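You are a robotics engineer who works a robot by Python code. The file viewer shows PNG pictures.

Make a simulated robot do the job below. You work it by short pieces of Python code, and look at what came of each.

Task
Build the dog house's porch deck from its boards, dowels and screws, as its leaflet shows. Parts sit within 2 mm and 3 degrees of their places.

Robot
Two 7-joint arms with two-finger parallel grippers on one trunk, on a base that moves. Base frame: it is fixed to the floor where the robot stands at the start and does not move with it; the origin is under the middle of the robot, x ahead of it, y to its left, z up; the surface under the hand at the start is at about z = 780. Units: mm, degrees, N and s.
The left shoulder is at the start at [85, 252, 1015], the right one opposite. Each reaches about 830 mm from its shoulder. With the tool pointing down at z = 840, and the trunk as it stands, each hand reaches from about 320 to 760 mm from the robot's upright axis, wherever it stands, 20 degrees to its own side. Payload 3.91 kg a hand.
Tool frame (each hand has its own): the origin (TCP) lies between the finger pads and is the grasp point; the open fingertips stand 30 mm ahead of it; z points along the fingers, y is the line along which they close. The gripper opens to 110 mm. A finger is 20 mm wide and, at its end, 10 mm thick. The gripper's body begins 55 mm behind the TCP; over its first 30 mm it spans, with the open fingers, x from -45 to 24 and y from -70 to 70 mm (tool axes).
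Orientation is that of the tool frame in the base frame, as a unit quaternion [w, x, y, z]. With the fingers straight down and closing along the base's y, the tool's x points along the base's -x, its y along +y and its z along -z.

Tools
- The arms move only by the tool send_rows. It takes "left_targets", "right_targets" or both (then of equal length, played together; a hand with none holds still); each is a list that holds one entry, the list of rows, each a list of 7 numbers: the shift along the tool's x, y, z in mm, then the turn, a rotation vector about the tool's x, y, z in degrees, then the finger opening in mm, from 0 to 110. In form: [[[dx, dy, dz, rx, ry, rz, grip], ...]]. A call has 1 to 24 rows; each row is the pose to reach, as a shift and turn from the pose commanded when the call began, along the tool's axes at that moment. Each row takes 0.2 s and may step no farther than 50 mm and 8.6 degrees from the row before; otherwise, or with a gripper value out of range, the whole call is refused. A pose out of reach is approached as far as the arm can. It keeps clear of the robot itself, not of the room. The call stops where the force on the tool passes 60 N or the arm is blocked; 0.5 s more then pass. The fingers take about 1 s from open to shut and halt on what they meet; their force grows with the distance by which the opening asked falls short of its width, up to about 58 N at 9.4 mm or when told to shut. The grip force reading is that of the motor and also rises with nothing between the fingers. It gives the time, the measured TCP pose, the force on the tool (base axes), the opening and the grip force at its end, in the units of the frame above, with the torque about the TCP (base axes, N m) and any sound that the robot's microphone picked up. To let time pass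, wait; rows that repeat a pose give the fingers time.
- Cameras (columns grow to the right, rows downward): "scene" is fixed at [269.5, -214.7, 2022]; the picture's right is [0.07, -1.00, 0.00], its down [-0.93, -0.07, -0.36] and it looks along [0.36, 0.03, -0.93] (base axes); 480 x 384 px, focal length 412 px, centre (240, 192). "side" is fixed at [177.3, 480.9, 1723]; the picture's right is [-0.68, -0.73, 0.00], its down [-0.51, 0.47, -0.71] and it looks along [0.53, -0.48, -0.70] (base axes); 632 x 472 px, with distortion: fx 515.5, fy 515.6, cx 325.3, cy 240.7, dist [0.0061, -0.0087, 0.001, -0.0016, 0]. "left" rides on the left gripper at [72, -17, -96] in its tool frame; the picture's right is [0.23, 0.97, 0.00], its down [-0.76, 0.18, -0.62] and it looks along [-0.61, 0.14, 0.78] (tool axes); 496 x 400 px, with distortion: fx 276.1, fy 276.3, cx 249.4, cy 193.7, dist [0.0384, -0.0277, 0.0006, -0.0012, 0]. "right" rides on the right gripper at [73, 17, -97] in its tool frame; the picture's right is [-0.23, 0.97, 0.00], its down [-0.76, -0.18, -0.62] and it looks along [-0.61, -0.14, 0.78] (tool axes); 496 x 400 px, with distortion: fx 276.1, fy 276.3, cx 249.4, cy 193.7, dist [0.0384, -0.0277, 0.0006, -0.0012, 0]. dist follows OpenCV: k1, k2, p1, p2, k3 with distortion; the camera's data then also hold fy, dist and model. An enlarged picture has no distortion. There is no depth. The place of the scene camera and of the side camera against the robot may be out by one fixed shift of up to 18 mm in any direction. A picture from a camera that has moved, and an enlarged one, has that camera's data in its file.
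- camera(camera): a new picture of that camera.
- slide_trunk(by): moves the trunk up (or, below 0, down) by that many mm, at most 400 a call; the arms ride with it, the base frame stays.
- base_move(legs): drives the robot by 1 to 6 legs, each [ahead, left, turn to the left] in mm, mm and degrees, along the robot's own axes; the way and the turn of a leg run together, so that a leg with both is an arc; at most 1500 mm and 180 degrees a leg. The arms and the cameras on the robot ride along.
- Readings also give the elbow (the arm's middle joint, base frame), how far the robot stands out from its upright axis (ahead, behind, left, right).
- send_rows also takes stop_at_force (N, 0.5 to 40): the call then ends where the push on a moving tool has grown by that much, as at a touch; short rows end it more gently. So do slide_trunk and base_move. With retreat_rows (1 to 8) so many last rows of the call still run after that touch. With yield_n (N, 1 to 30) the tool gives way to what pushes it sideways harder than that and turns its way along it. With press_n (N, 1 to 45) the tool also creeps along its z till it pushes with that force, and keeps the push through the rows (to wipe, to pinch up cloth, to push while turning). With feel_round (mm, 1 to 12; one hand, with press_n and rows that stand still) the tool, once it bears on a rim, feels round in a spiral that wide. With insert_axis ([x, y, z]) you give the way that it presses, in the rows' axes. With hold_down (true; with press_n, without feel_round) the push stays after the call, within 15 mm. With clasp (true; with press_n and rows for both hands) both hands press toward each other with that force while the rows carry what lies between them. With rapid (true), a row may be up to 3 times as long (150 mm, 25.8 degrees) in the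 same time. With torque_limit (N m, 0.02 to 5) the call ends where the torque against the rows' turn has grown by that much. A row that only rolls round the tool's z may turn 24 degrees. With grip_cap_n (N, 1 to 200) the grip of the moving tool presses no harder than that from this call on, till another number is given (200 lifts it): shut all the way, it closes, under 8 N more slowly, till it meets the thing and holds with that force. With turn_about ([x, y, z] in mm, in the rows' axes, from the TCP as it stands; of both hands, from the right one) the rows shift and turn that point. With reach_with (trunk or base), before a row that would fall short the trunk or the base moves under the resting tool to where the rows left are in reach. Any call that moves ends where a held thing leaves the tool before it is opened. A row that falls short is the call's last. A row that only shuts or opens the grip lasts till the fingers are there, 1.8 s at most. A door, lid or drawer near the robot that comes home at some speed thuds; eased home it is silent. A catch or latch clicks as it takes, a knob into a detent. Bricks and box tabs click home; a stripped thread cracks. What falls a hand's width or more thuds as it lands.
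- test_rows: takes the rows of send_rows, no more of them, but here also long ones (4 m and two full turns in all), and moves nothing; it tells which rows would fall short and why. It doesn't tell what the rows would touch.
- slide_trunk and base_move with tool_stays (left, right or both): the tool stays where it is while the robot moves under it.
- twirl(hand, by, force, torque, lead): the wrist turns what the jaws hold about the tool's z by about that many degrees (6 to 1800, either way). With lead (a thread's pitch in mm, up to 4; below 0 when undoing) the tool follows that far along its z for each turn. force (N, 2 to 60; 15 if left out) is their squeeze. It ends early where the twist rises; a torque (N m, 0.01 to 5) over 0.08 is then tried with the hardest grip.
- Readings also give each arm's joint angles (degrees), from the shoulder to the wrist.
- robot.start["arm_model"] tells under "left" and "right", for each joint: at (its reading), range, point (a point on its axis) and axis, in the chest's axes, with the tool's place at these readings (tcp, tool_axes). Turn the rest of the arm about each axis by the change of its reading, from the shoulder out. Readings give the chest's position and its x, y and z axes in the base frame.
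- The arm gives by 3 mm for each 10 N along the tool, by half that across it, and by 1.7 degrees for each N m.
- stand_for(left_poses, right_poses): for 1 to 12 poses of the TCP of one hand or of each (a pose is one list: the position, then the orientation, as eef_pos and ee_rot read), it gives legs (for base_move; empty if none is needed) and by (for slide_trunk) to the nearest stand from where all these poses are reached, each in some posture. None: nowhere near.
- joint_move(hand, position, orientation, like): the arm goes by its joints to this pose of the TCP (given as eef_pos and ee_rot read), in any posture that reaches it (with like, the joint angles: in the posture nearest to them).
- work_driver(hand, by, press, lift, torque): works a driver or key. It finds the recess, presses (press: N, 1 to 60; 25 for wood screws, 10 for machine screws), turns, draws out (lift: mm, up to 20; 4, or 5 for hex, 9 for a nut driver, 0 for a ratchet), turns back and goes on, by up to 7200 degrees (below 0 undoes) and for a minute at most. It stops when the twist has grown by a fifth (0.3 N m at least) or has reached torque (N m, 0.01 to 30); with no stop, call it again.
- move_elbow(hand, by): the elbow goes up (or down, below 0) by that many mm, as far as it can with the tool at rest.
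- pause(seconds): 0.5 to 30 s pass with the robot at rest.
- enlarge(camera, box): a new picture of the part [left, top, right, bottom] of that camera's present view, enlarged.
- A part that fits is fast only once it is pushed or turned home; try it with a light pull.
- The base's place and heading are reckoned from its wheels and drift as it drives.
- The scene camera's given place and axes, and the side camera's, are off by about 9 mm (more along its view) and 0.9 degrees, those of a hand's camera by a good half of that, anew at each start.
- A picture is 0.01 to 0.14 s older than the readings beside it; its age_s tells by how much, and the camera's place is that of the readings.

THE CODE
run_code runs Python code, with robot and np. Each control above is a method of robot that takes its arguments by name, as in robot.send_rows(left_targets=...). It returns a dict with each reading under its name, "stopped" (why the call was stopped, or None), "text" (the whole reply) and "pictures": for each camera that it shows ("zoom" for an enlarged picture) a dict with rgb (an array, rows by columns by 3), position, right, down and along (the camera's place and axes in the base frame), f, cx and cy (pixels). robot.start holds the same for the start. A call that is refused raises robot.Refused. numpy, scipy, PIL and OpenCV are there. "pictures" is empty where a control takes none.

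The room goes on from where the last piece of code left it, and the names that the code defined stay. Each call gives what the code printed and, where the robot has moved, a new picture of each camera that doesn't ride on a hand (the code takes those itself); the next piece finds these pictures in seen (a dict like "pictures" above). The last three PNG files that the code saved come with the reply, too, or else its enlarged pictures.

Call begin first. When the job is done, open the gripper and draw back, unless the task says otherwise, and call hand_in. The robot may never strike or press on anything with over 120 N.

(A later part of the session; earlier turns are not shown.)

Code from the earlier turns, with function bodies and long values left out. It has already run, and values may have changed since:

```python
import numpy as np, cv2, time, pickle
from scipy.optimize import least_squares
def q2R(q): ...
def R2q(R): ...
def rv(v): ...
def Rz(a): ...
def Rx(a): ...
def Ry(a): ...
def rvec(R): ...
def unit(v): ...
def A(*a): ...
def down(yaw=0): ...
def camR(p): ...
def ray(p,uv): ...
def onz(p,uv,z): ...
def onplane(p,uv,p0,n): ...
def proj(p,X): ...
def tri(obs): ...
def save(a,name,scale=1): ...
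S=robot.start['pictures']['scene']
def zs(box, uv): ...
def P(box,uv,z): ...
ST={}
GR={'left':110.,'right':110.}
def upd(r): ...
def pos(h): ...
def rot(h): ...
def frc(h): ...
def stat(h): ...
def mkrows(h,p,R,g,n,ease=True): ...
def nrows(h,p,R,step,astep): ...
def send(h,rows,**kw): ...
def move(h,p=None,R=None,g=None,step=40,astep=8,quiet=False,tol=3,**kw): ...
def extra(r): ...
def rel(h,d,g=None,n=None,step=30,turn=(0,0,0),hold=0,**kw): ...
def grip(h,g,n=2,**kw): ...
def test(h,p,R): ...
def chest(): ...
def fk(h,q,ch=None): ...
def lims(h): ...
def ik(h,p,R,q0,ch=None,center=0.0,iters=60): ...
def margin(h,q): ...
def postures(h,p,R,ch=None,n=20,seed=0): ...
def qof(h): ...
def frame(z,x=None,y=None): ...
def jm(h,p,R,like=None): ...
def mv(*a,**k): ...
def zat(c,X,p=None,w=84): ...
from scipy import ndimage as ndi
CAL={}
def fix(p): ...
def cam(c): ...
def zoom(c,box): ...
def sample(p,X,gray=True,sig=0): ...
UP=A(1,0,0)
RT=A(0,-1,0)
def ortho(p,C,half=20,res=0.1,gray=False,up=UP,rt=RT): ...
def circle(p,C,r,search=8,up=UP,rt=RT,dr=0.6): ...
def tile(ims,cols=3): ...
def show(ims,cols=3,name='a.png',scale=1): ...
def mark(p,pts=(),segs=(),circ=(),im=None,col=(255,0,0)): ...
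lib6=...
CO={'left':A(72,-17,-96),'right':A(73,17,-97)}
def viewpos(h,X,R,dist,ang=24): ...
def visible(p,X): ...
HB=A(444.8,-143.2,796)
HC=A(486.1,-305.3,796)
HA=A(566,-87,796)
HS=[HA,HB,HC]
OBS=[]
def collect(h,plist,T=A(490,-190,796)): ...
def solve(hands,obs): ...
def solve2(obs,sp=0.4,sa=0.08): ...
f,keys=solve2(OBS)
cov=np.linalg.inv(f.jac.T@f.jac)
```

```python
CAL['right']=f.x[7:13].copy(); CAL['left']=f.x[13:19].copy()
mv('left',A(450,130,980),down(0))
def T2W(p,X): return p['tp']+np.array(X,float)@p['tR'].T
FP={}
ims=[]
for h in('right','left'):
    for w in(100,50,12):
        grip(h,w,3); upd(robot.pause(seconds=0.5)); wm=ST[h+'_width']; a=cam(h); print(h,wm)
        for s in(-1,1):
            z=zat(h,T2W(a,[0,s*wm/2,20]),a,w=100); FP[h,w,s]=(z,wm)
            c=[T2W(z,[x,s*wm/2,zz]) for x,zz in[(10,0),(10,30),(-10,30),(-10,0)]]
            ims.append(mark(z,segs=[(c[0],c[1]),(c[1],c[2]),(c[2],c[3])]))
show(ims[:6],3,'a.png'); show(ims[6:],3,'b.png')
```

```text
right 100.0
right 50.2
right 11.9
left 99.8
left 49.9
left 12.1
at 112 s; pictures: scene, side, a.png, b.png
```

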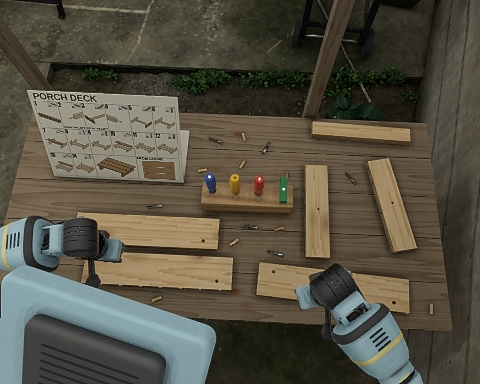

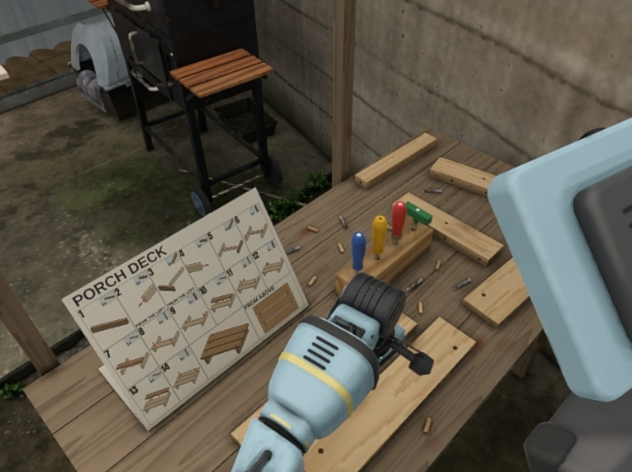

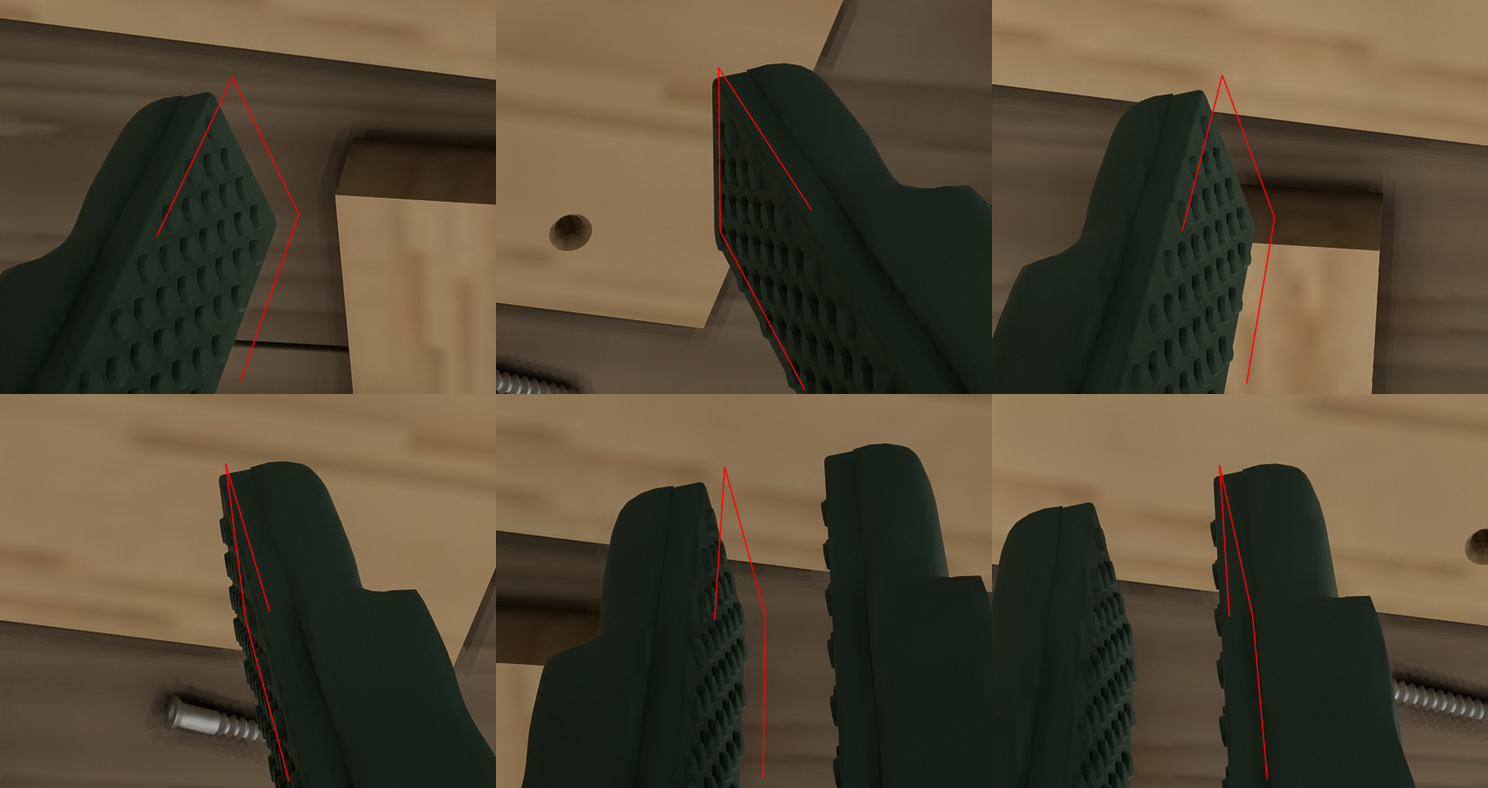

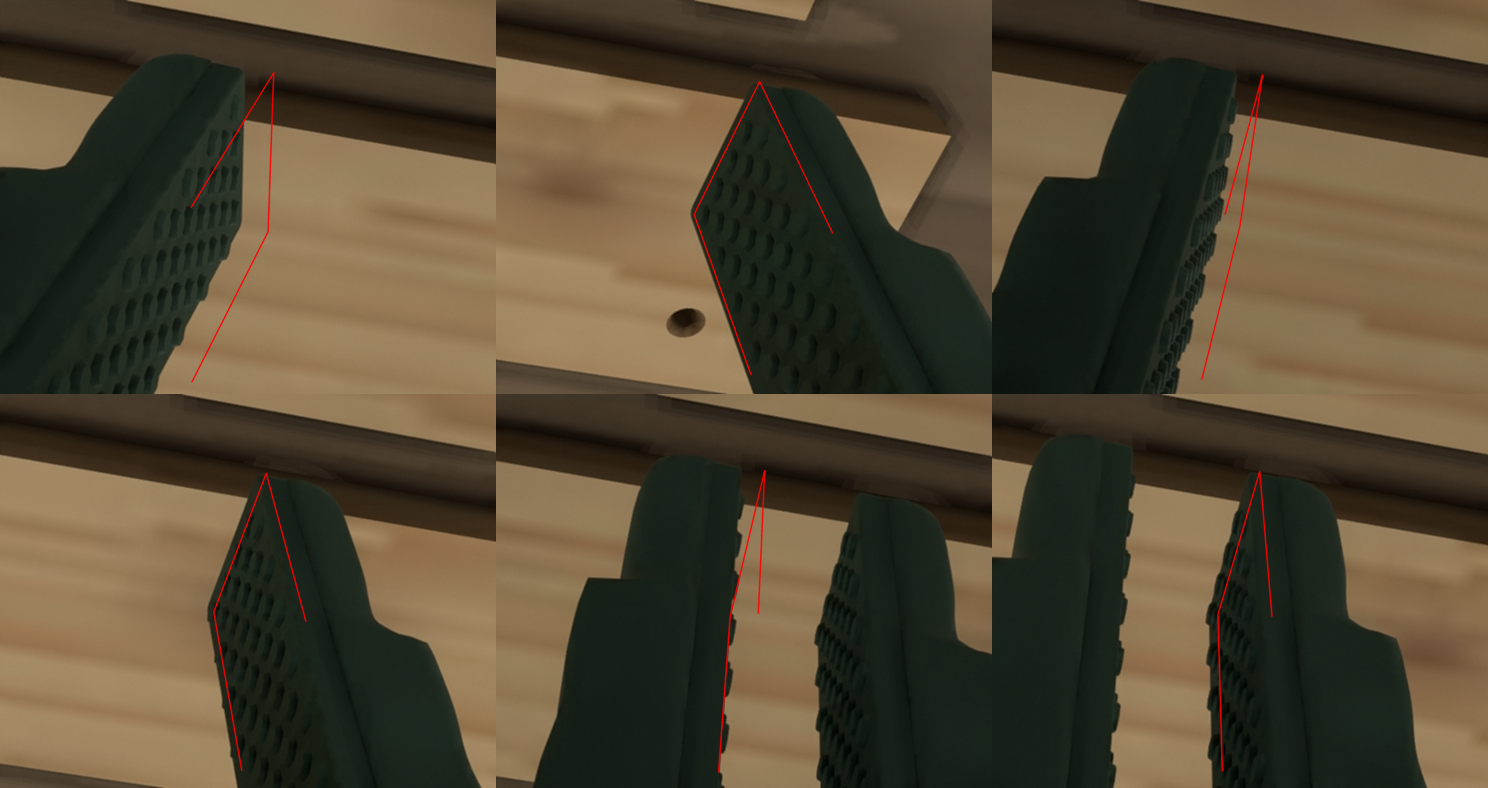

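```python
def W2T(p,X): return (np.array(X,float)-p['tp'])@p['tR']
picks={('right',100,-1):[(213,91),(277,222)],('right',100,1):[(216,79),(219,241)],('right',50,-1):[(212,89),(262,226)],('right',50,1):[(219,81)],('right',12,-1):[(210,88),(250,224)],('right',12,1):[(221,82)],
('left',100,-1):[(245,69),(241,222)],('left',100,1):[(255,84),(194,213)],('left',50,-1):[(245,70)],('left',50,1):[(260,79),(207,215)],('left',12,-1):[(245,73)],('left',12,1):[(261,77),(215,217)]}
for k,us in picks.items():
    z,wm=FP[k]
    for u in us:
        X=W2T(z,onplane(z,u,T2W(z,[0,0,30]),z['tR'][:,2])); print(k,X,'y-w/2',round(X[1]-k[2]*wm/2,2))
```

```text
('right', 100, -1) [  8.72 -52.93  30.  ] y-w/2 -2.93
('right', 100, -1) [-10.67 -53.08  30.  ] y-w/2 -3.08
('right', 100, 1) [ 8.81 49.36 30.  ] y-w/2 -0.64
('right', 100, 1) [-11.24  49.46  30.  ] y-w/2 -0.54
('right', 50, -1) [  8.7  -27.65  30.  ] y-w/2 -2.55
('right', 50, -1) [-10.71 -27.88  30.  ] y-w/2 -2.78
('right', 50, 1) [ 8.83 24.29 30.  ] y-w/2 -0.81
('right', 12, -1) [ 8.6  -8.38 30.  ] y-w/2 -2.43
('right', 12, -1) [-10.06  -8.28  30.  ] y-w/2 -2.33
('right', 12, 1) [ 8.88  5.04 30.  ] y-w/2 -0.91
('left', 100, -1) [  9.68 -52.87  30.  ] y-w/2 -2.97
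('left', 100, -1) [ -9.46 -52.95  30.  ] y-w/2 -3.05
('left', 100, 1) [ 9.4  49.13 30.  ] y-w/2 -0.77
('left', 100, 1) [-9.96 49.38 30.  ] y-w/2 -0.52
('left', 50, -1) [  9.88 -27.72  30.  ] y-w/2 -2.77
('left', 50, 1) [ 9.82 24.31 30.  ] y-w/2 -0.64
('left', 50, 1) [-9.8  24.07 30.  ] y-w/2 -0.88
('left', 12, -1) [ 9.76 -8.67 30.  ] y-w/2 -2.62
('left', 12, 1) [ 9.84  5.36 30.  ] y-w/2 -0.69
('left', 12, 1) [-9.82  4.68 30.  ] y-w/2 -1.37
at 112 s; pictures: none, as the robot has not moved
```

```python
lib7=r'''
YOFF=-1.75
def T2W(p,X): return p['tp']+np.array(X,float)@p['tR'].T
def W2T(p,X): return (np.array(X,float)-p['tp'])@p['tR']
def woody(rgb):
    r,g,b=rgb[...,0],rgb[...,1],rgb[...,2]
    return (r>g*1.08)&(g>b*1.15)&(r>70)
def edge_pts(p,a,b,inward,rng,n=25,pol=True,thr=0.012):
    """image points of an edge near segment a-b; inward: unit vector in the face, towards its middle"""
    s=np.linspace(0.04,0.96,n); X=a+(b-a)*s[:,None]
    uv=proj(p,X); H,W=p['rgb'].shape[:2]
    ok=(uv[:,0]>3)&(uv[:,0]<W-4)&(uv[:,1]>3)&(uv[:,1]<H-4)&(((X-p['position'])@p['along'])>20)
    if not ok.any(): return np.zeros((0,2))
    X=X[ok]; uv=uv[ok]
    tg=proj(p,X+unit(b-a))-uv; nr=np.column_stack([-tg[:,1],tg[:,0]]); nr/=np.linalg.norm(nr,axis=1)[:,None]
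    iw=proj(p,X+inward)-uv; sc=np.sum(iw*nr,1); nr*=np.sign(sc)[:,None]
    ppm=p['f']/np.linalg.norm(X-p['position'],axis=1)
    if 'lg' not in p: p['lg']=np.log(ndi.gaussian_filter(p['rgb'].astype(np.float32).mean(2),0.8)+20)
    out=[]
    for i in range(len(X)):
        R=max(rng*ppm[i],2.5); t=np.arange(-R-2,R+2,0.25); tt=tg[i]/np.linalg.norm(tg[i])
        P=uv[i]+t[:,None]*nr[i]
        v=np.mean([ndi.map_coordinates(p['lg'],[(P+k*tt)[:,1],(P+k*tt)[:,0]],order=1,mode='nearest') for k in(-2,-1,0,1,2)],0)
        d=ndi.gaussian_filter1d(v,2,order=1)*4
        if not pol: d=np.abs(d)
        pk=[j for j in range(6,len(t)-6) if d[j]>=d[j-1] and d[j]>d[j+1] and d[j]>max(thr,0.3*d[6:-6].max())]
        if not pk: continue
        j=pk[-1] if pol else max(pk,key=lambda j:d[j])
        q=uv[i]+(t[j]+0.125*(d[j-1]-d[j+1])/(d[j-1]-2*d[j]+d[j+1]))*nr[i]
        c=np.round(q+3*nr[i]).astype(int); c2=np.round(q-3*nr[i]).astype(int)
        if not(0<=c[0]<W and 0<=c[1]<H and 0<=c2[0]<W and 0<=c2[1]<H): continue
        o=p['rgb'][c2[1],c2[0]].astype(float)
        if woody(p['rgb'][c[1],c[0]].astype(float)) and not (o[1]>o[0]*1.05): out.append(q)
    return np.array(out).reshape(-1,2)
def line_res(p,uv,a,b):
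    if len(uv)==0: return np.zeros(0)
    o=p['position']; n=unit(np.cross(a-o,b-o)); D=np.array([ray(p,u)[1] for u in uv]) if not isinstance(uv,tuple) else uv[0]
    return (D@n)*np.linalg.norm((a+b)/2-o)
def rect_edges(c,yaw,L,W):
    u=Rz(yaw)[:,0]; v=Rz(yaw)[:,1]; c=np.array(c,float)
    P=lambda i,j:c+u*i*L/2+v*j*W/2
    return [(P(-1,1),P(1,1),-v),(P(-1,-1),P(1,-1),v),(P(1,-1),P(1,1),-u),(P(-1,-1),P(-1,1),u)]
def fit_model(pics,model,x0,sig,ranges=(8,3,1.2),n=25,verbose=True,pol=True):
    x0=np.array(x0,float); x=x0.copy(); sig=np.array(sig,float)
    for rng in ranges:
        E=model(x); M=[]
        for p in pics:
            for k,(a,b,iw) in enumerate(E):
                uv=edge_pts(p,a,b,iw,rng,n,pol)
                if len(uv)>=3: M.append((p,k,(np.array([ray(p,u)[1] for u in uv]),),uv))
        def res(x):
            E=model(x); return np.concatenate([line_res(p,D,E[k][0],E[k][1]) for p,k,D,_ in M]+[(x-x0)/sig*0.3])
        f=least_squares(res,x,loss='cauchy',f_scale=max(0.3,rng/6),x_scale=np.minimum(sig,1)); x=f.x
    r=f.fun[:-len(x)]
    if verbose: print('fit',x,'n',[sum(len(m[3]) for m in M if m[1]==k) for k in range(len(E))],'med',round(float(np.median(np.abs(r))),2))
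    return x
def fit_rect(pics,c,yaw,L,W,sig=(20,20,.01,10,.01,.01),**k):
    return fit_model(pics,lambda x:rect_edges(x[:3],x[3],x[4],x[5]),[*c,yaw,L,W],sig,**k)
def draw_rect(p,x): return mark(p,segs=[e[:2] for e in rect_edges(x[:3],x[3],x[4],x[5])])
def upper(h,n=2):
    if n==1: return [zoom(h,[90,0,410,258])]
    return [zoom(h,[0,0,260,210]),zoom(h,[236,0,496,210])]
def look(h,X,R,dist=260,ang=24,settle=True):
    mv(h,viewpos(h,X,R,dist,ang),R)
    if settle: upd(robot.pause(seconds=0.5))
'''
exec(lib7)
grip('left',110); grip('right',110)
look('left',A(530,90,797),down(0)@rv([0,10,0]),380)
pl=upper('left')
def S2(uv,z): return onz(S,uv,z)+A(-16,-10,0)
def rect_from(pts):
    P=np.array(pts); c=P.mean(0); d=(P[1]-P[0])+(P[2]-P[3]); return c,np.degrees(np.arctan2(d[1],d[0])),np.linalg.norm(d)/2,np.linalg.norm(P[3]-P[0]+P[2]-P[1])/2
gA=rect_from([S2(u,797) for u in[(219,219),(78,212),(72,241),(218,249)]]); gB=rect_from([S2(u,797) for u in[(233,258),(87,251),(80,283),(232,290)]])
print(gA,gB)
xA=fit_rect(pl,*gA,sig=(20,20,.01,10,20,20)); xB=fit_rect(pl,*gB,sig=(20,20,.01,10,20,20))
look('right',A(450,-480,797),down(0)@rv([0,10,0]),380)
pr=upper('right')
xC=fit_rect(pr,A(452,-482,797),87.4,446,96,sig=(20,20,.01,10,20,20))
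show([mark(p,segs=[e[:2] for x in(xA,xB,xC) for e in rect_edges(x[:3],*x[3:])]) for p in pl+pr],2,scale=1.4)
```

```text
(array([582.32,  86.74, 797.  ]), np.float64(90.93815584791854), np.float64(444.02680198717104), np.float64(94.02414749735993)) (array([462.03,  34.59, 797.  ]), np.float64(91.33901967578758), np.float64(444.14338536378136), np.float64(95.0146185283177))
fit [572.54  89.51 797.    92.8  442.32  96.25] n [27, 20, 18, 18] med 0.03
fit [456.3   34.8  797.    92.73 442.15  96.22] n [17, 27, 25, 18] med 0.02
fit [ 456.66 -484.1   797.     88.88  440.76   95.56] n [27, 20, 25, 25] med 0.02
at 118 s; pictures: scene, side, a.png
```

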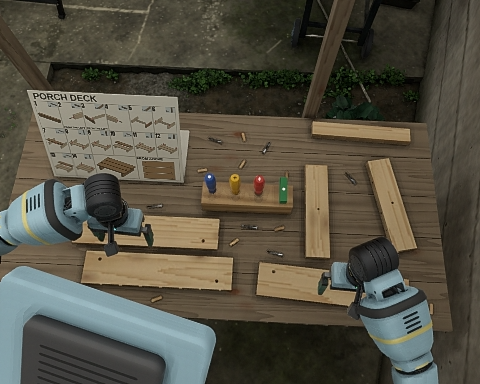

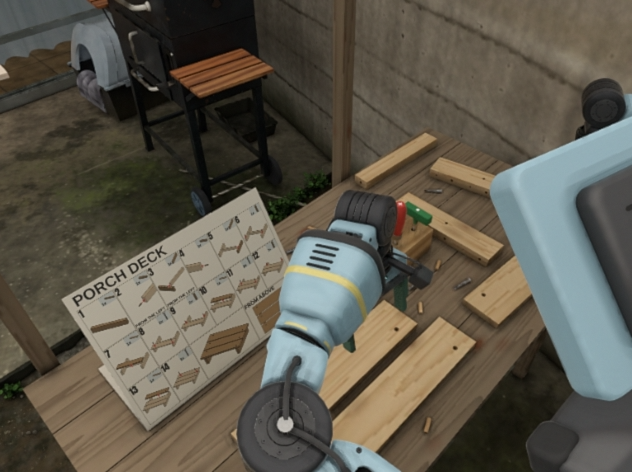

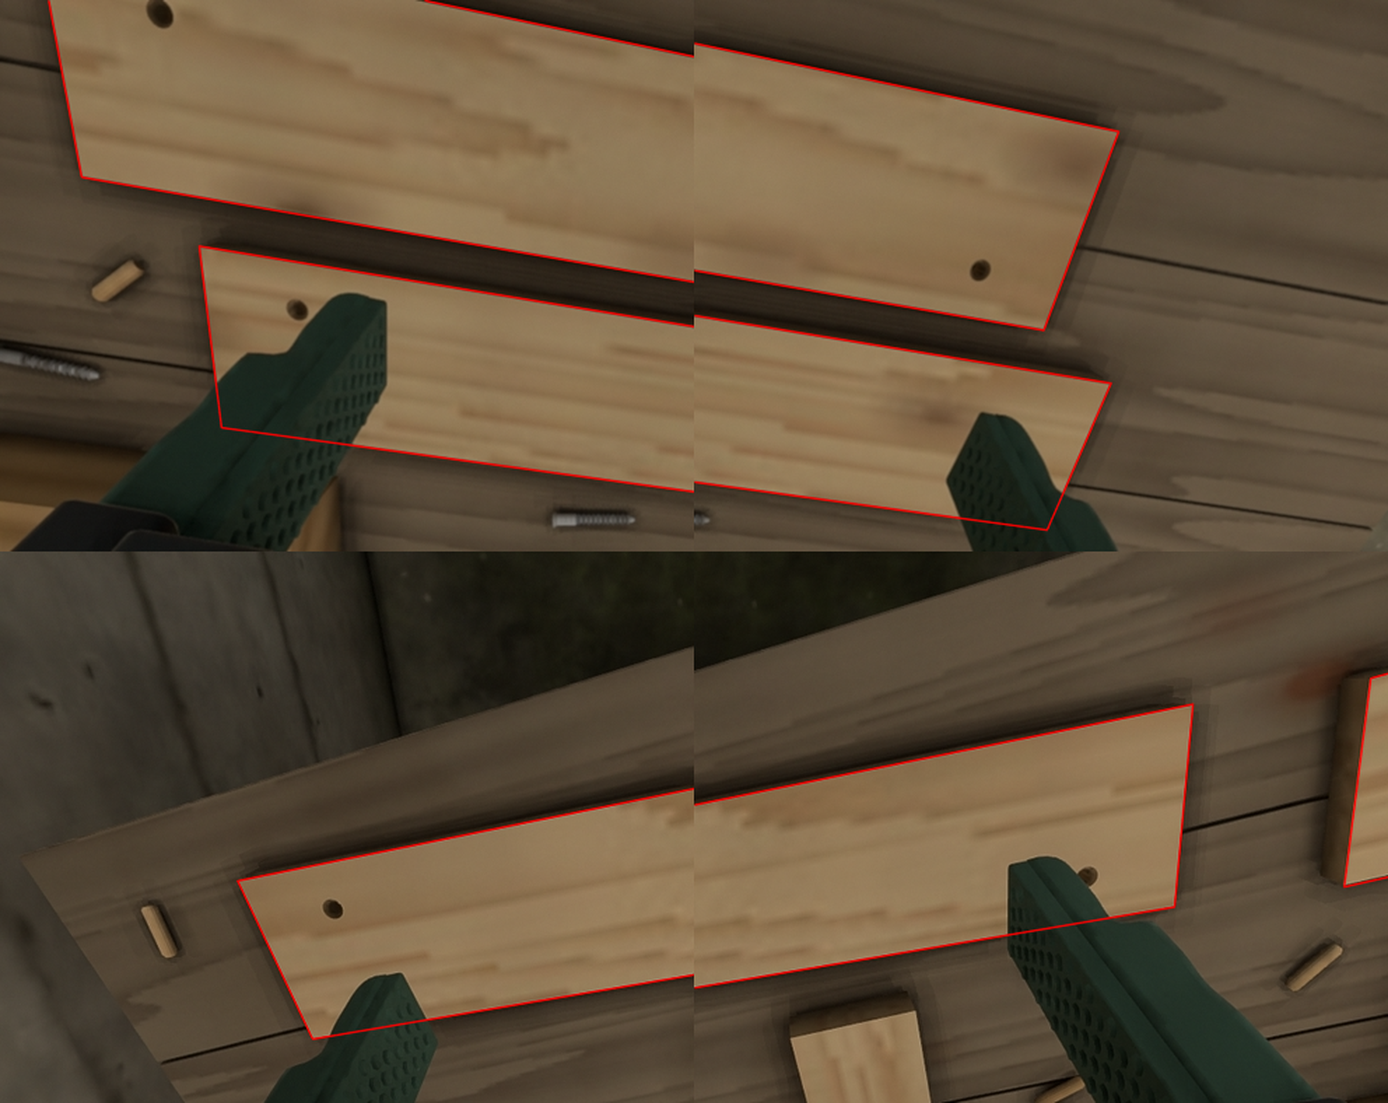

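```python
mv('right',A(385,-222,860),down(0),g=20); mv('right',A(385,-222,818),down(0),step=20)
stat('right')
r=rel('right',A(0,0,-14),n=14,stop_at_force=3); stat('right'); print(r['stopped'],extra(r))
r=upd(robot.pause(seconds=0.5)); stat('right')
for i in range(3):
    r=rel('right',A(0,0,0.7),n=1,hold=2); print(pos('right'),frc('right'))
r=rel('right',A(0,0,80)); stat('right')
```

```text
right p [ 388.1 -219.   821.2] z [0.006, 0.006, -1.0] y [-0.0, 1.0, 0.006] F [-0.4  0.1 -0.8] T [-0.02, 0.01, -0.01] w 20.7 g 0.0 q [106.4, 54.0, -99.8, 126.8, 72.8, -78.7, 75.0] elb [282.4, -503.6, 1078.5]
right p [ 383.5 -221.5  811.2] z [0.006, 0.004, -1.0] y [-0.0, 1.0, 0.004] F [-0.9  0.8 -0.8] T [-0.02, 0.0, -0.01] w 20.7 g 0.1 q [105.0, 53.9, -100.2, 126.6, 71.1, -78.0, 75.3] elb [277.2, -504.7, 1072.1]
stopped in row 12 (right hand): the force on the tool changed by as much as was asked; the commanded pose now lies on the row's line, as far along as the tool got right joints allow a turn about the tool's z of: [100.0, -250.0] / stopped in row 12 (right hand): the force on the tool changed by as much as was asked; the commanded pose now lies on the row's line, as far along as the tool got
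right p [ 385.5 -220.9  810.5] z [0.006, 0.006, -1.0] y [-0.0, 1.0, 0.006] F [-0.1 -0.3  0.9] T [-0.04, 0.02, -0.02] w 20.7 g 0.2 q [105.0, 53.9, -100.2, 126.4, 71.2, -78.0, 75.2] elb [278.5, -502.5, 1069.5]
[ 383.7 -220.6  811.3] [0.5 0.2 0. ]
[ 383.8 -220.7  811.3] [0.5 0.7 0.2]
[ 383.8 -220.7  811.2] [ 0.  -0.3  0.4]
right p [ 384.8 -221.7  890.7] z [0.008, 0.004, -1.0] y [-0.0, 1.0, 0.004] F [-0.1  0.  -0.5] T [0.02, -0.02, 0.0] w 20.7 g 0.1 q [112.4, 55.9, -92.9, 130.6, 82.6, -86.0, 75.1] elb [275.8, -512.1, 1107.5]
at 128 s; pictures: scene, side
```

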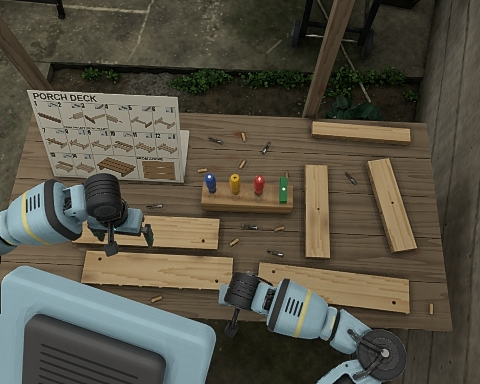

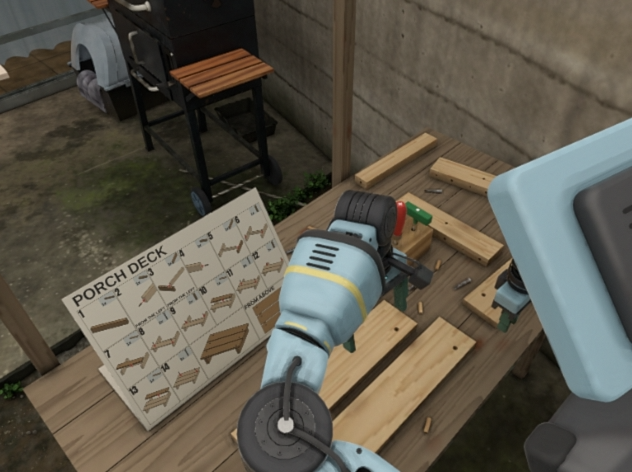

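```python
HA,HB,HC=[A(f.x[2*i],f.x[2*i+1],798) for i in range(3)]
grip('right',110)
look('right',A(465,-225,798),down(0),230)
a0=cam('right')
def meas():
    a=cam('right'); out=[]
    for H in(HB,HC):
        z=zat('right',H,a0); z['position']=a0['position']; z['right'],z['down'],z['along']=a0['right'],a0['down'],a0['along']
        out.append(circle(z,H,5.5,10)[0][:2])
    return np.array(out),a
m0,_=meas(); p0=pos('right'); print(m0); cum=np.zeros(3)
for d in [(0,0,0),(1,0,0),(1,0,0),(1,0,0),(-1,0,0),(-1,0,0),(-1,0,0),(0,.5,0),(0,.5,0),(0,.5,0),(0,-.5,0),(0,-.5,0),(0,-.5,0),(0,0,0),(0,0,0)]:
    rel('right',A(*d),n=1,hold=1); cum+=d; m,a=meas()
    print(cum[:2],'true',(m0-m).ravel(),'read',pos('right')-p0,rvec(camR(a)@camR(a0).T))
```

```text
[[ 441.8  -140.87]
 [ 485.69 -306.69]]
[0. 0.] true [ 0.03 -0.03  0.04 -0.04] read [0. 0. 0.] [-0.   -0.01 -0.  ]
[1. 0.] true [ 0.68 -0.25  0.46  0.43] read [ 0.8  0.4 -0.7] [ 0.02 -0.05  0.04]
[2. 0.] true [1.65 0.89 1.47 1.66] read [ 2.4  2.  -1.4] [-0.05  0.01 -0.03]
[3. 0.] true [2.72 0.87 2.47 1.64] read [ 3.7  1.  -0.5] [-0.01  0.09  0.05]
[2. 0.] true [2.36 2.19 2.37 2.15] read [ 3.   2.5 -0.4] [-0.09 -0.02 -0.05]
[1. 0.] true [1.45 2.36 1.54 2.36] read [ 1.4  2.3 -0.5] [-0.06  0.09  0.03]
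[0. 0.] true [0.44 2.26 0.47 2.25] read [1.5 2.2 0.5] [-0.04  0.11  0.04]
[0.  0.5] true [1.39 2.22 1.35 2.2 ] read [ 0.6  2.1 -0.5] [ 0.01  0.11 -0.05]
[0. 1.] true [1.36 3.29 1.39 3.29] read [ 1.7  3.7 -0.7] [-0.04  0.09 -0.05]
[0.  1.5] true [1.28 3.28 1.31 3.32] read [ 1.6  3.7 -0.8] [-0.03  0.1  -0.05]
[0. 1.] true [0.3  3.27 0.37 3.24] read [ 0.2  3.8 -0.6] [-0.03 -0.03  0.06]
[0.  0.5] true [0.35 2.19 0.34 2.19] read [ 1.   2.5 -0.6] [-0.02  0.02  0.03]
[0. 0.] true [0.31 2.21 0.3  2.23] read [ 1.   2.6 -0.6] [-0.02  0.03  0.03]
[0. 0.] true [0.35 2.24 0.35 2.25] read [ 1.1  2.6 -0.6] [-0.02  0.02  0.03]
[0. 0.] true [0.36 2.28 0.37 2.27] read [ 1.1  2.6 -0.6] [-0.02  0.02  0.03]
at 139 s; pictures: scene, side, 338_zoom.png, 341_zoom.png, 342_zoom.png
```

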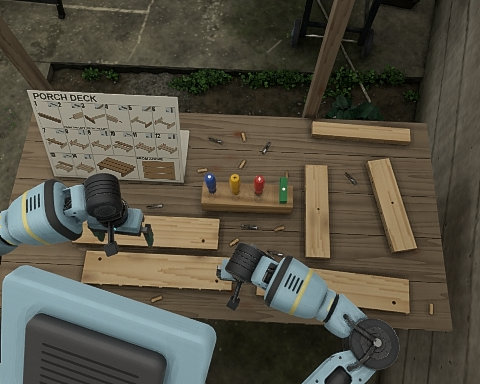

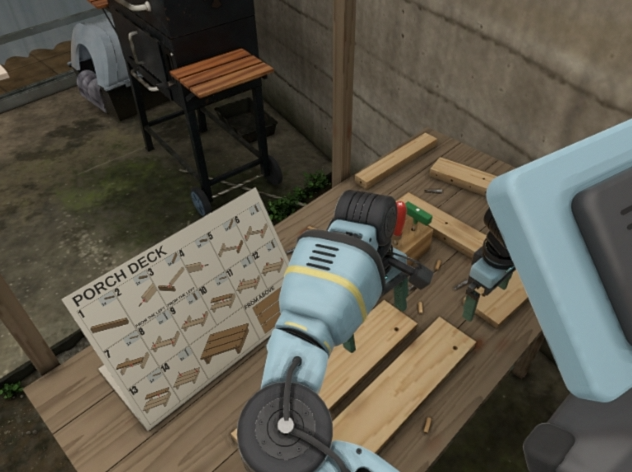

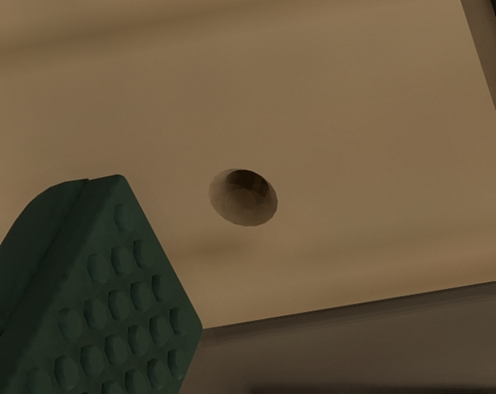

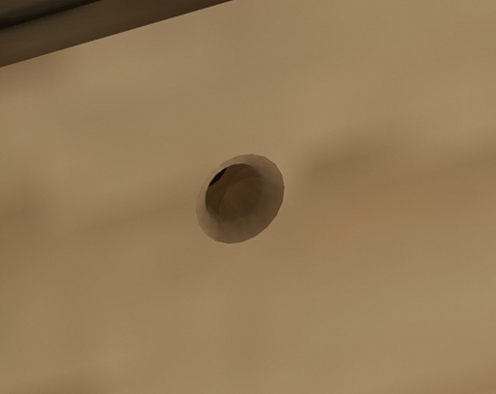

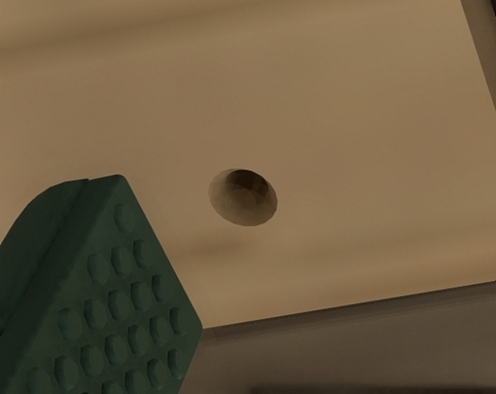

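```python
lib8=r'''
CMD={}
def resync(h): CMD[h]=(pos(h),rot(h))
def cpos(h): return CMD[h][0].copy()
def crot(h): return CMD[h][1].copy()
def mkrows(h,p,R,g,n,ease=True):
    p0,R0=CMD[h]; d=R0.T@(np.array(p,float)-p0); w=rvec(R0.T@R); out=[]
    for i in range(1,n+1):
        s=i/n
        if ease and n>3: s=0.5*s+0.5*(3*s*s-2*s**3)
        out.append([float(x) for x in list(d*s)+list(w*s)+[g]])
    return out
def nrows(h,p,R,step,astep):
    d=np.linalg.norm(np.array(p,float)-cpos(h)); a=np.linalg.norm(rvec(crot(h).T@R))
    return max(1,int(np.ceil(1.26*max(d/step,a/astep))))
def after(h,rows,r,kw,pm0):
    p0,R0=CMD[h]; l=np.array(rows[-1]); GR[h]=rows[-1][6]
    p,R=p0+R0@l[:3],R0@rv(l[3:6])
    if 'turn_about' in kw: c=np.array(kw['turn_about'],float); p=p+R0@c-R@c
    if any(k in kw for k in('press_n','yield_n','reach_with')) or 'out of reach' in r['text']: resync(h)
    elif r['stopped']:
        d=p-p0; L=np.linalg.norm(d)
        if 'as much as was asked' in r['stopped'] and L>0.5 and np.linalg.norm(l[3:6])<1 and 'retreat_rows' not in kw: CMD[h]=(p0+d/L*np.dot(pos(h)-p0,d/L),R0)
        else: resync(h)
    else:
        if np.linalg.norm(frc(h)[:2])<2.5 and -14<frc(h)[2]<2.5 and np.linalg.norm(pos(h)-pm0)>4 and FREE[h]:
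            p=p+0.3*(pos(h)-p); R=rv(0.3*rvec(rot(h)@R.T))@R
        CMD[h]=(p,R)
FREE={'left':True,'right':True}
def send(h,rows,**kw):
    pm0=pos(h); r=upd(robot.send_rows(**{h+'_targets':[rows]},**kw)); after(h,rows,r,kw,pm0); return r
def send2(rl,rr,**kw):
    a,b=pos('left'),pos('right'); r=upd(robot.send_rows(left_targets=[rl],right_targets=[rr],**kw))
    after('left',rl,r,kw,a); after('right',rr,r,kw,b); return r
def move(h,p=None,R=None,g=None,step=40,astep=8,quiet=False,tol=8,**kw):
    p=cpos(h) if p is None else np.array(p,float); R=crot(h) if R is None else R; g=GR[h] if g is None else g
    for it in range(12):
        n=nrows(h,p,R,step,astep)
        if n>24:
            k=int(np.ceil(n/23)); pp=cpos(h)+(p-cpos(h))/k; RR=crot(h)@rv(rvec(crot(h).T@R)/k)
            r=send(h,mkrows(h,pp,RR,g,min(24,nrows(h,pp,RR,step,astep))),**kw)
            if r['stopped'] or np.linalg.norm(pos(h)-pp)>15: break
        else:
            r=send(h,mkrows(h,p,R,g,n),**kw); break
    e=np.linalg.norm(pos(h)-p); ea=np.linalg.norm(rvec(rot(h).T@R))
    r['bad']=bool(r['stopped'] or e>tol or ea>3)
    if r['bad'] and not quiet: print('!! move',h,'stopped:',r['stopped'],'err',round(e,1),round(ea,1),'|',extra(r))
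    if 'sound' in r['text'] or 'hear' in r['text']: print('SOUND',extra(r))
    return r
def rel(h,d,g=None,n=None,step=30,turn=(0,0,0),hold=0,**kw):
    R0=crot(h); dl=R0.T@np.array(d,float); w=R0.T@np.array(turn,float); g=GR[h] if g is None else g
    n=n or max(1,int(np.ceil(max(np.linalg.norm(d)/step,np.linalg.norm(w)/7))))
    rows=[[float(x) for x in list(dl*i/n)+list(w*i/n)+[g]] for i in range(1,n+1)]
    rows+= [rows[-1]]*hold
    return send(h,rows,**kw)
def fine(h,p,R=None,tol=0.8,n=4,atol=0.35):
    R=crot(h) if R is None else R
    for i in range(n):
        e=np.array(p)-pos(h); w=rvec(R@rot(h).T)
        if np.linalg.norm(e)<tol and np.linalg.norm(w)<atol: break
        rel(h,0.65*e,turn=0.6*w,n=1,hold=1)
    return np.array(p)-pos(h)
def jm(h,p,R,like=None):
    kw={} if like is None else {'like':[float(x) for x in like]}
    r=upd(robot.joint_move(hand=h,position=[float(x) for x in p],orientation=R2q(R),**kw))
    if r['stopped']: print('!! jm',r['stopped']); resync(h)
    else: CMD[h]=(np.array(p,float),R)
    return r
def wait(s=0.5): return upd(robot.pause(seconds=s))
def rod(p,C,kind,half=45,res=0.2,dbg=None):
    """dowel or screw lying near C: centre, direction (for a screw: towards the tip), length, width"""
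    C=np.array(C,float); o=ortho(p,C,half,res); r,g,b=[ndi.gaussian_filter(o[...,k],1) for k in range(3)]
    if kind=='d': m=(r>b*1.65)&(r>g*1.2)&(r>np.median(r[r>5])*1.12)
    else: m=(b>r*0.84)&(r>35)&(g<r*1.12)
    m=ndi.binary_closing(np.pad(m,12),iterations=6 if kind=='s' else 2)[12:-12,12:-12]; m=ndi.binary_opening(ndi.binary_fill_holes(m),iterations=3)
    lab,n=ndi.label(m); best=None; c0=(m.shape[0]-1)/2
    for k in range(1,n+1):
        yy,xx=np.nonzero(lab==k); ar=len(xx)*res*res
        if not 90<ar<650: continue
        P=C+np.outer((xx-c0)*res,RT)-np.outer((yy-c0)*res,UP); c=P.mean(0)
        d=np.linalg.svd(P-c,full_matrices=False)[2][0]; t=(P-c)@d; nn=np.cross([0,0,1],d); s=(P-c)@nn
        L=t.max()-t.min(); W=ar/L
        if not((22<L<40 and 5<W<12) if kind=='d' else (36<L<62 and 3.5<W<12)): continue
        mid=np.abs(t-(t.max()+t.min())/2)<L*0.33; tb=np.round(t[mid]); us=np.unique(tb)[1:-1]
        cs=[(s[mid][tb==u].max()+s[mid][tb==u].min())/2 for u in us]; k1,k0=np.polyfit(us,cs,1)
        c=c+nn*k0; d=unit(d+nn*k1); t=(P-c)@d
        c=c+d*(t.max()+t.min())/2; t=(P-c)@d
        if kind=='s' and (t>L/2-5).sum()>(t<-L/2+5).sum(): d=-d
        if best is None or np.linalg.norm(c-C)<np.linalg.norm(best[0]-C): best=(c,d,L,W)
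    if dbg is not None:
        o=o.copy(); o[m^ndi.binary_erosion(m)]=(0,255,0)
        if best:
            for sg,col in((-1,(255,0,0)),(1,(0,0,255))):
                q=best[0]+sg*best[1]*best[2]/2-C; cv2.circle(o,(int(c0+q@RT/res),int(c0-q@UP/res)),4,col,-1)
        dbg.append(o)
    return best
'''
exec(lib8)
resync('left'); resync('right')
SD=robot.start['pictures']['side']
print(onz(SD,(427.5,425),784),onz(SD,(308,349),784),S2((157,298),784),S2((154,206),784))
look('right',A(590,-250,784),down(0),300); a=cam('right'); dbg=[]
for k,C in[('d',A(568,-184,784)),('s',A(543,-310,784)),('s',A(622,-228,784)),('d',A(622,-320,784))]:
    z=zat('right',C,a,100); print(k,rod(z,C,k,dbg=dbg))
look('left',S2((157,298),784),down(0),230); z=zat('left',S2((157,298),784),None,120); print(rod(z,S2((157,298),784),'d',dbg=dbg))
look('left',S2((154,206),784),down(0),260); z=zat('left',S2((154,206),784),None,120); print(rod(z,S2((154,206),784),'s',dbg=dbg))
show(dbg)
```

```text
[380.82  27.55 784.  ] [663.39  82.53 784.  ] [383.54  28.15 784.  ] [665.97  78.38 784.  ]
d (array([ 567.02, -182.01,  784.  ]), array([-0.68,  0.74, -0.  ]), np.float64(30.226854762429802), np.float64(6.873358198625198))
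s (array([ 544.71, -309.73,  784.  ]), array([0.15, 0.99, 0.  ]), np.float64(52.03526479525645), np.float64(3.991908195669177))
s None
d (array([ 623.53, -318.19,  784.  ]), array([ 0.41, -0.91, -0.  ]), np.float64(30.898382240160444), np.float64(6.586752614364163))
(array([376.08,  26.58, 784.  ]), array([-0.44,  0.9 , -0.  ]), np.float64(30.514076528706347), np.float64(5.9762581977024105))
(array([655.83,  82.2 , 784.  ]), array([-0.21,  0.98,  0.  ]), np.float64(50.572634606516885), np.float64(4.13583357140439))
at 145 s; pictures: scene, side, a.png
```

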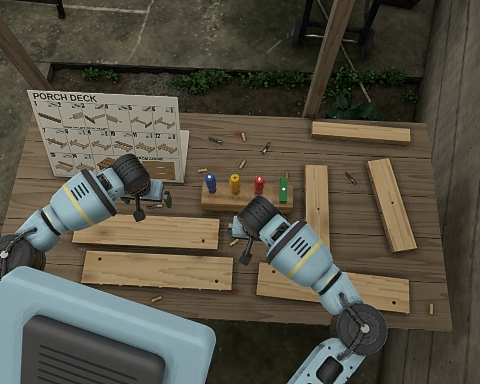

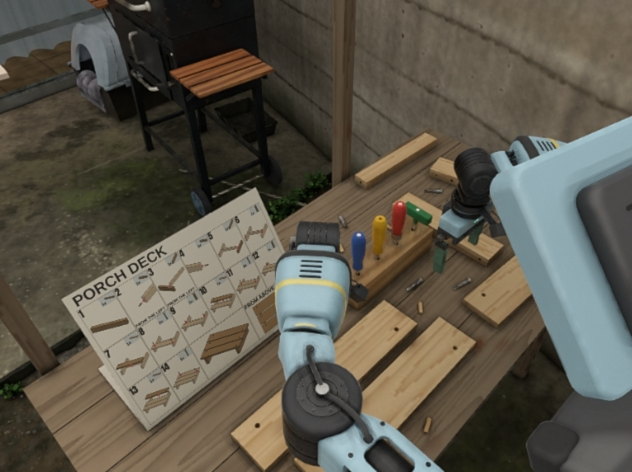

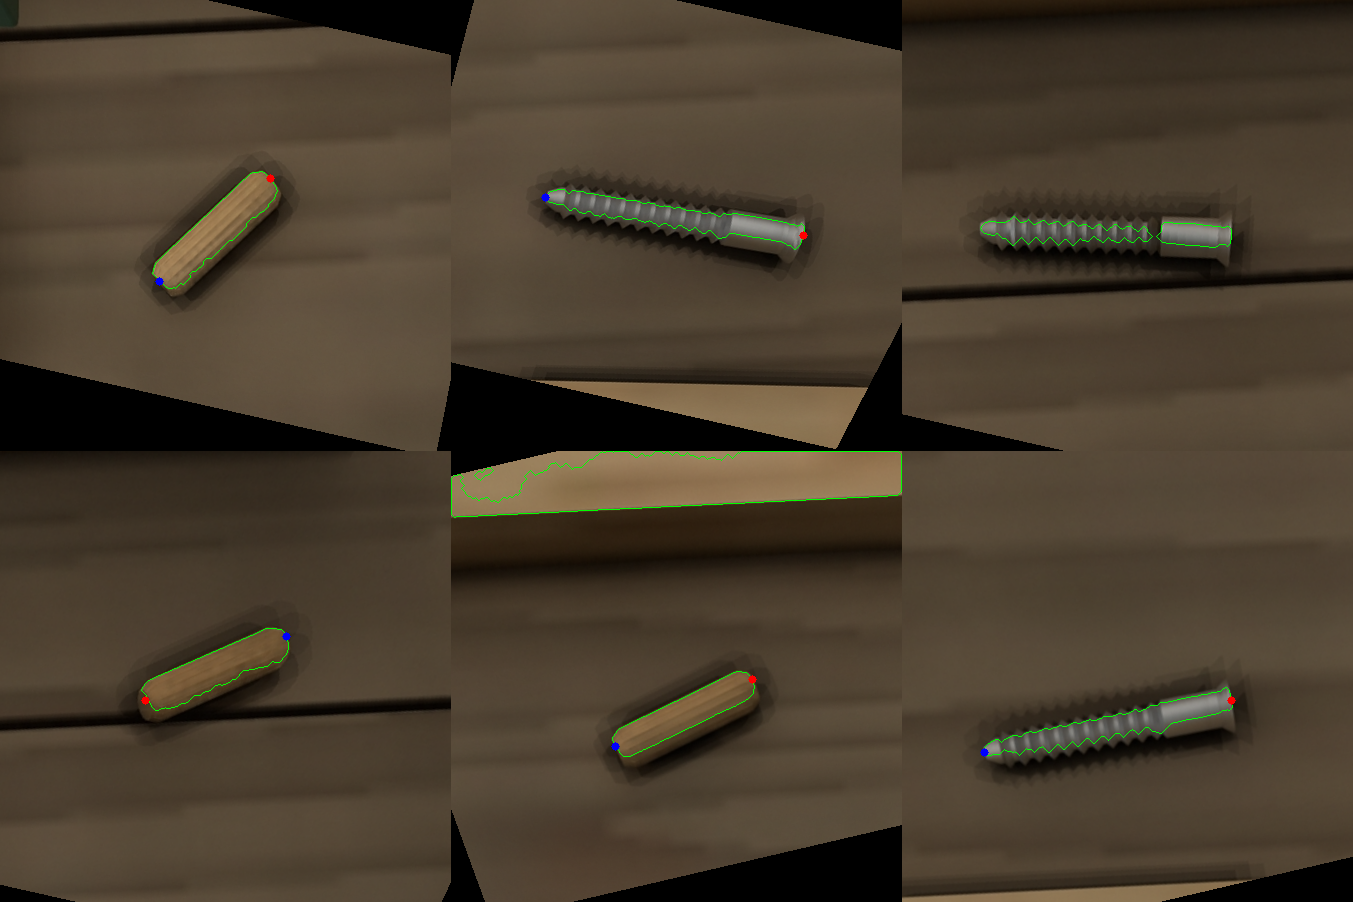

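```python
lib8=lib8.replace("if kind=='d': m=(r>b*1.65)&(r>g*1.2)&(r>np.median(r[r>5])*1.12)","if kind=='d': m=(r>b*1.85)&(r>g*1.27)&(r>np.median(r[r>5])*0.8)")
lib8=lib8.replace("else: m=(b>r*0.84)&(r>35)&(g<r*1.12)","else: m=(b>r*0.8)&(r>30)&(g<r*1.12)").replace("iterations=6 if kind=='s' else 2)[12:-12,12:-12]","np.ones((3,3)),iterations=8 if kind=='s' else 2)[12:-12,12:-12]").replace("3.5<W<12","3<W<12")
_c=dict(CMD); exec(lib8); CMD.update(_c)
lib9=r'''
TZ=780.
def yaw_for(d,near,both=True):
    """yaw that puts the tool's x along d (or -d), nearest to near"""
    y=np.degrees(np.arctan2(-d[1],-d[0])); per=180 if both else 360
    return y+per*np.round((near-y)/per)
def tcp_for(X,R,off):
    """TCP place that puts the tool point off (x, y from the fingers' middle, z) at X"""
    return np.array(X,float)-R@(np.array(off,float)+A(0,YOFF,0))
def aim_rod(h,C,kind,yaw,dbg=None,hz=95,both=True,half=40):
    R=down(yaw); mv(h,tcp_for(C,R,[0,0,hz]),R,g=44); wait()
    for i in range(2):
        z=zat(h,C,None,130); b=rod(z,C,kind,half=half,dbg=dbg)
        if b is None: raise RuntimeError('rod not found')
        C,d=b[:2]; y2=yaw_for(d,yaw,both)
        if abs(y2-yaw)<12 or i==1: break
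        yaw=y2; R=down(yaw); mv(h,tcp_for(C,R,[0,0,hz]),R); wait()
    return C,d,y2
def take_rod(h,C,yaw,xoff=0,g=22,lift=60):
    """xoff: where the rod's middle lies along the tool's x"""
    R=down(yaw); P=tcp_for(C,R,[xoff,0,0]); P[2]=TZ+30+9
    mv(h,P,R,g=g,step=25); fine(h,P,R,tol=1.0,n=3)
    r=rel(h,A(0,0,-12),n=10,stop_at_force=2.5)
    zt=pos(h)[2]
    if not r['stopped'] or zt>TZ+34: print('touch?',r['stopped'],pos(h),frc(h)); raise RuntimeError('no proper touch')
    rel(h,A(0,0,0.9),n=1,hold=1)
    grip(h,0,3); w=ST[h+'_width']; f0=frc(h)
    rel(h,A(0,0,15),n=3); rel(h,A(0,0,lift-15),step=20)
    print('took',h,'touch z',zt,'w',w,ST[h+'_width'],'g',ST[h+'_grasp_force'],'F',f0)
    if ST[h+'_width']<3: raise RuntimeError('empty')
def put_rod(h,X,yaw,xoff=0,lift=70):
    R=down(yaw); P=tcp_for(X,R,[xoff,0,0]); P[2]=TZ+30+50; mv(h,P,R); P[2]=TZ+30+9; mv(h,P,R,step=20)
    r=rel(h,A(0,0,-12),n=10,stop_at_force=2.5); zt=pos(h)[2]
    if not r['stopped'] or zt>TZ+35: print('touch?',r['stopped'],pos(h),frc(h)); raise RuntimeError('no proper touch')
    grip(h,12,2); grip(h,20,1); rel(h,A(0,0,12),n=3); rel(h,A(0,0,lift-12),step=25); print('put at z',zt)
def tipview(h,w=110,zc=25):
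    a=cam(h); return zat(h,T2W(a,[0,YOFF,zc]),a,w)
'''
exec(lib9)
dbg=[]
mv('left',A(480,60,930),down(-30))
C,d,yaw=aim_rod('left',A(376,26.6,784),'d',-64,dbg); print(C,d,yaw)
take_rod('left',C,yaw)
show(dbg+[tipview('left')])
```

```text
[375.21  27.11 784.  ] [ 0.43 -0.9   0.  ] -64.30642700695756
took left touch z 809.8 w 6.2 6.2 g 57.5 F [ 0.3  0.8 -0.2]
at 158 s; pictures: scene, side, a.png
```

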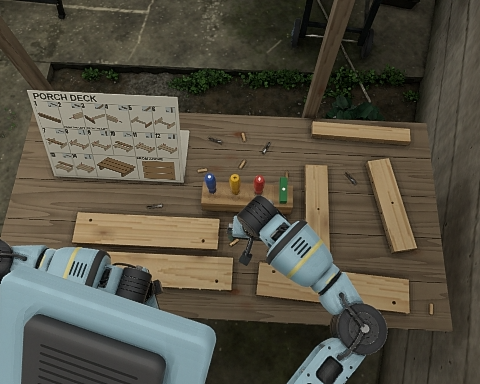

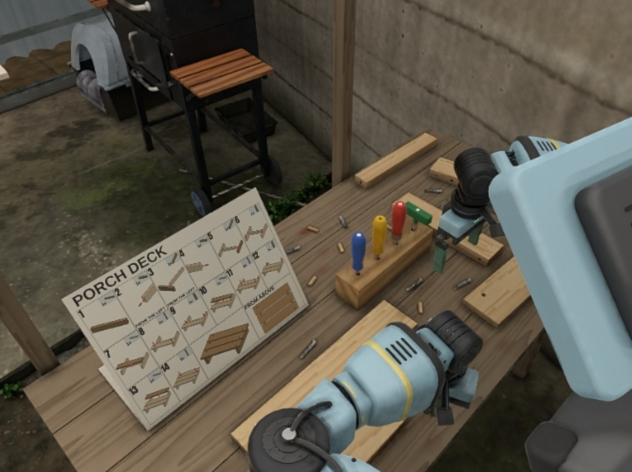

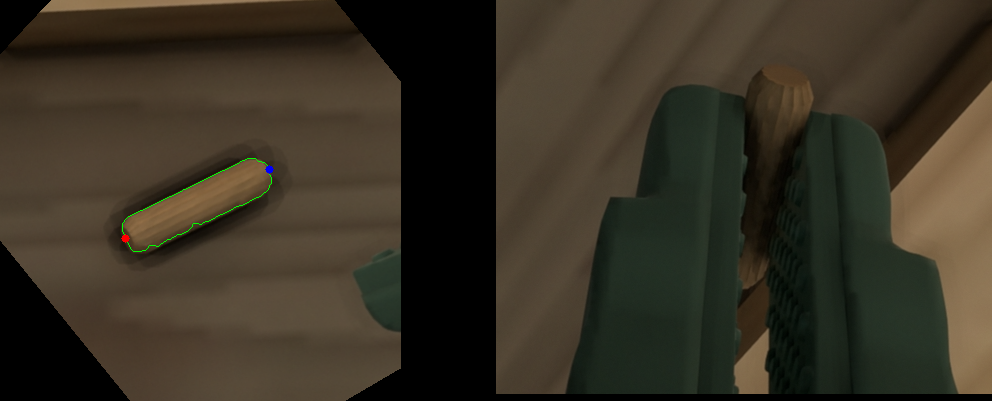

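```python
print([S2(u,780) for u in[(27,125),(1,232),(430,123),(453,331),(50,177),(184,183),(189,131)]])
mv('left',A(420,250,900),down(-80))
put_rod('left',A(470,460,784),-90)
dbg=[]; z=zat('left',A(470,460,784),None,130); print(rod(z,A(470,460,784),'d',dbg=dbg)); 
mv('left',A(420,400,980),down(-45))
for P in(A(456,35,815),A(456,35,900),A(572,89,815),A(572,89,900),A(457,-484,850),A(410,-768,811)):
    for y in(92,-88): print(P,y,test('right',P,down(y))[:200])
show(dbg)
```

```text
[array([930.07, 559.27, 780.  ]), array([548.86, 542.18, 780.  ]), array([1035.44, -827.92,  780.  ]), array([ 351.96, -827.87,  780.  ]), array([743.27, 434.02, 780.  ]), array([752.89,  -6.63, 780.  ]), array([945.8 ,  -0.76, 780.  ])]
put at z 810.5
(array([469.09, 461.7 , 784.  ]), array([-0., -1.,  0.]), np.float64(31.004416056045066), np.float64(7.601497785798435))
[456.  35. 815.] 92 every row is in reach
[456.  35. 815.] -88 every row is in reach
[456.  35. 900.] 92 every row is in reach
[456.  35. 900.] -88 every row is in reach
[572.  89. 815.] 92 every row is in reach
[572.  89. 815.] -88 every row is in reach
[572.  89. 900.] 92 every row is in reach
[572.  89. 900.] -88 every row is in reach
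[ 457. -484.  850.] 92 every row is in reach
[ 457. -484.  850.] -88 every row is in reach
[ 410. -768.  811.] 92 every row is in reach
[ 410. -768.  811.] -88 every row is in reach
at 170 s; pictures: scene, side, a.png
```

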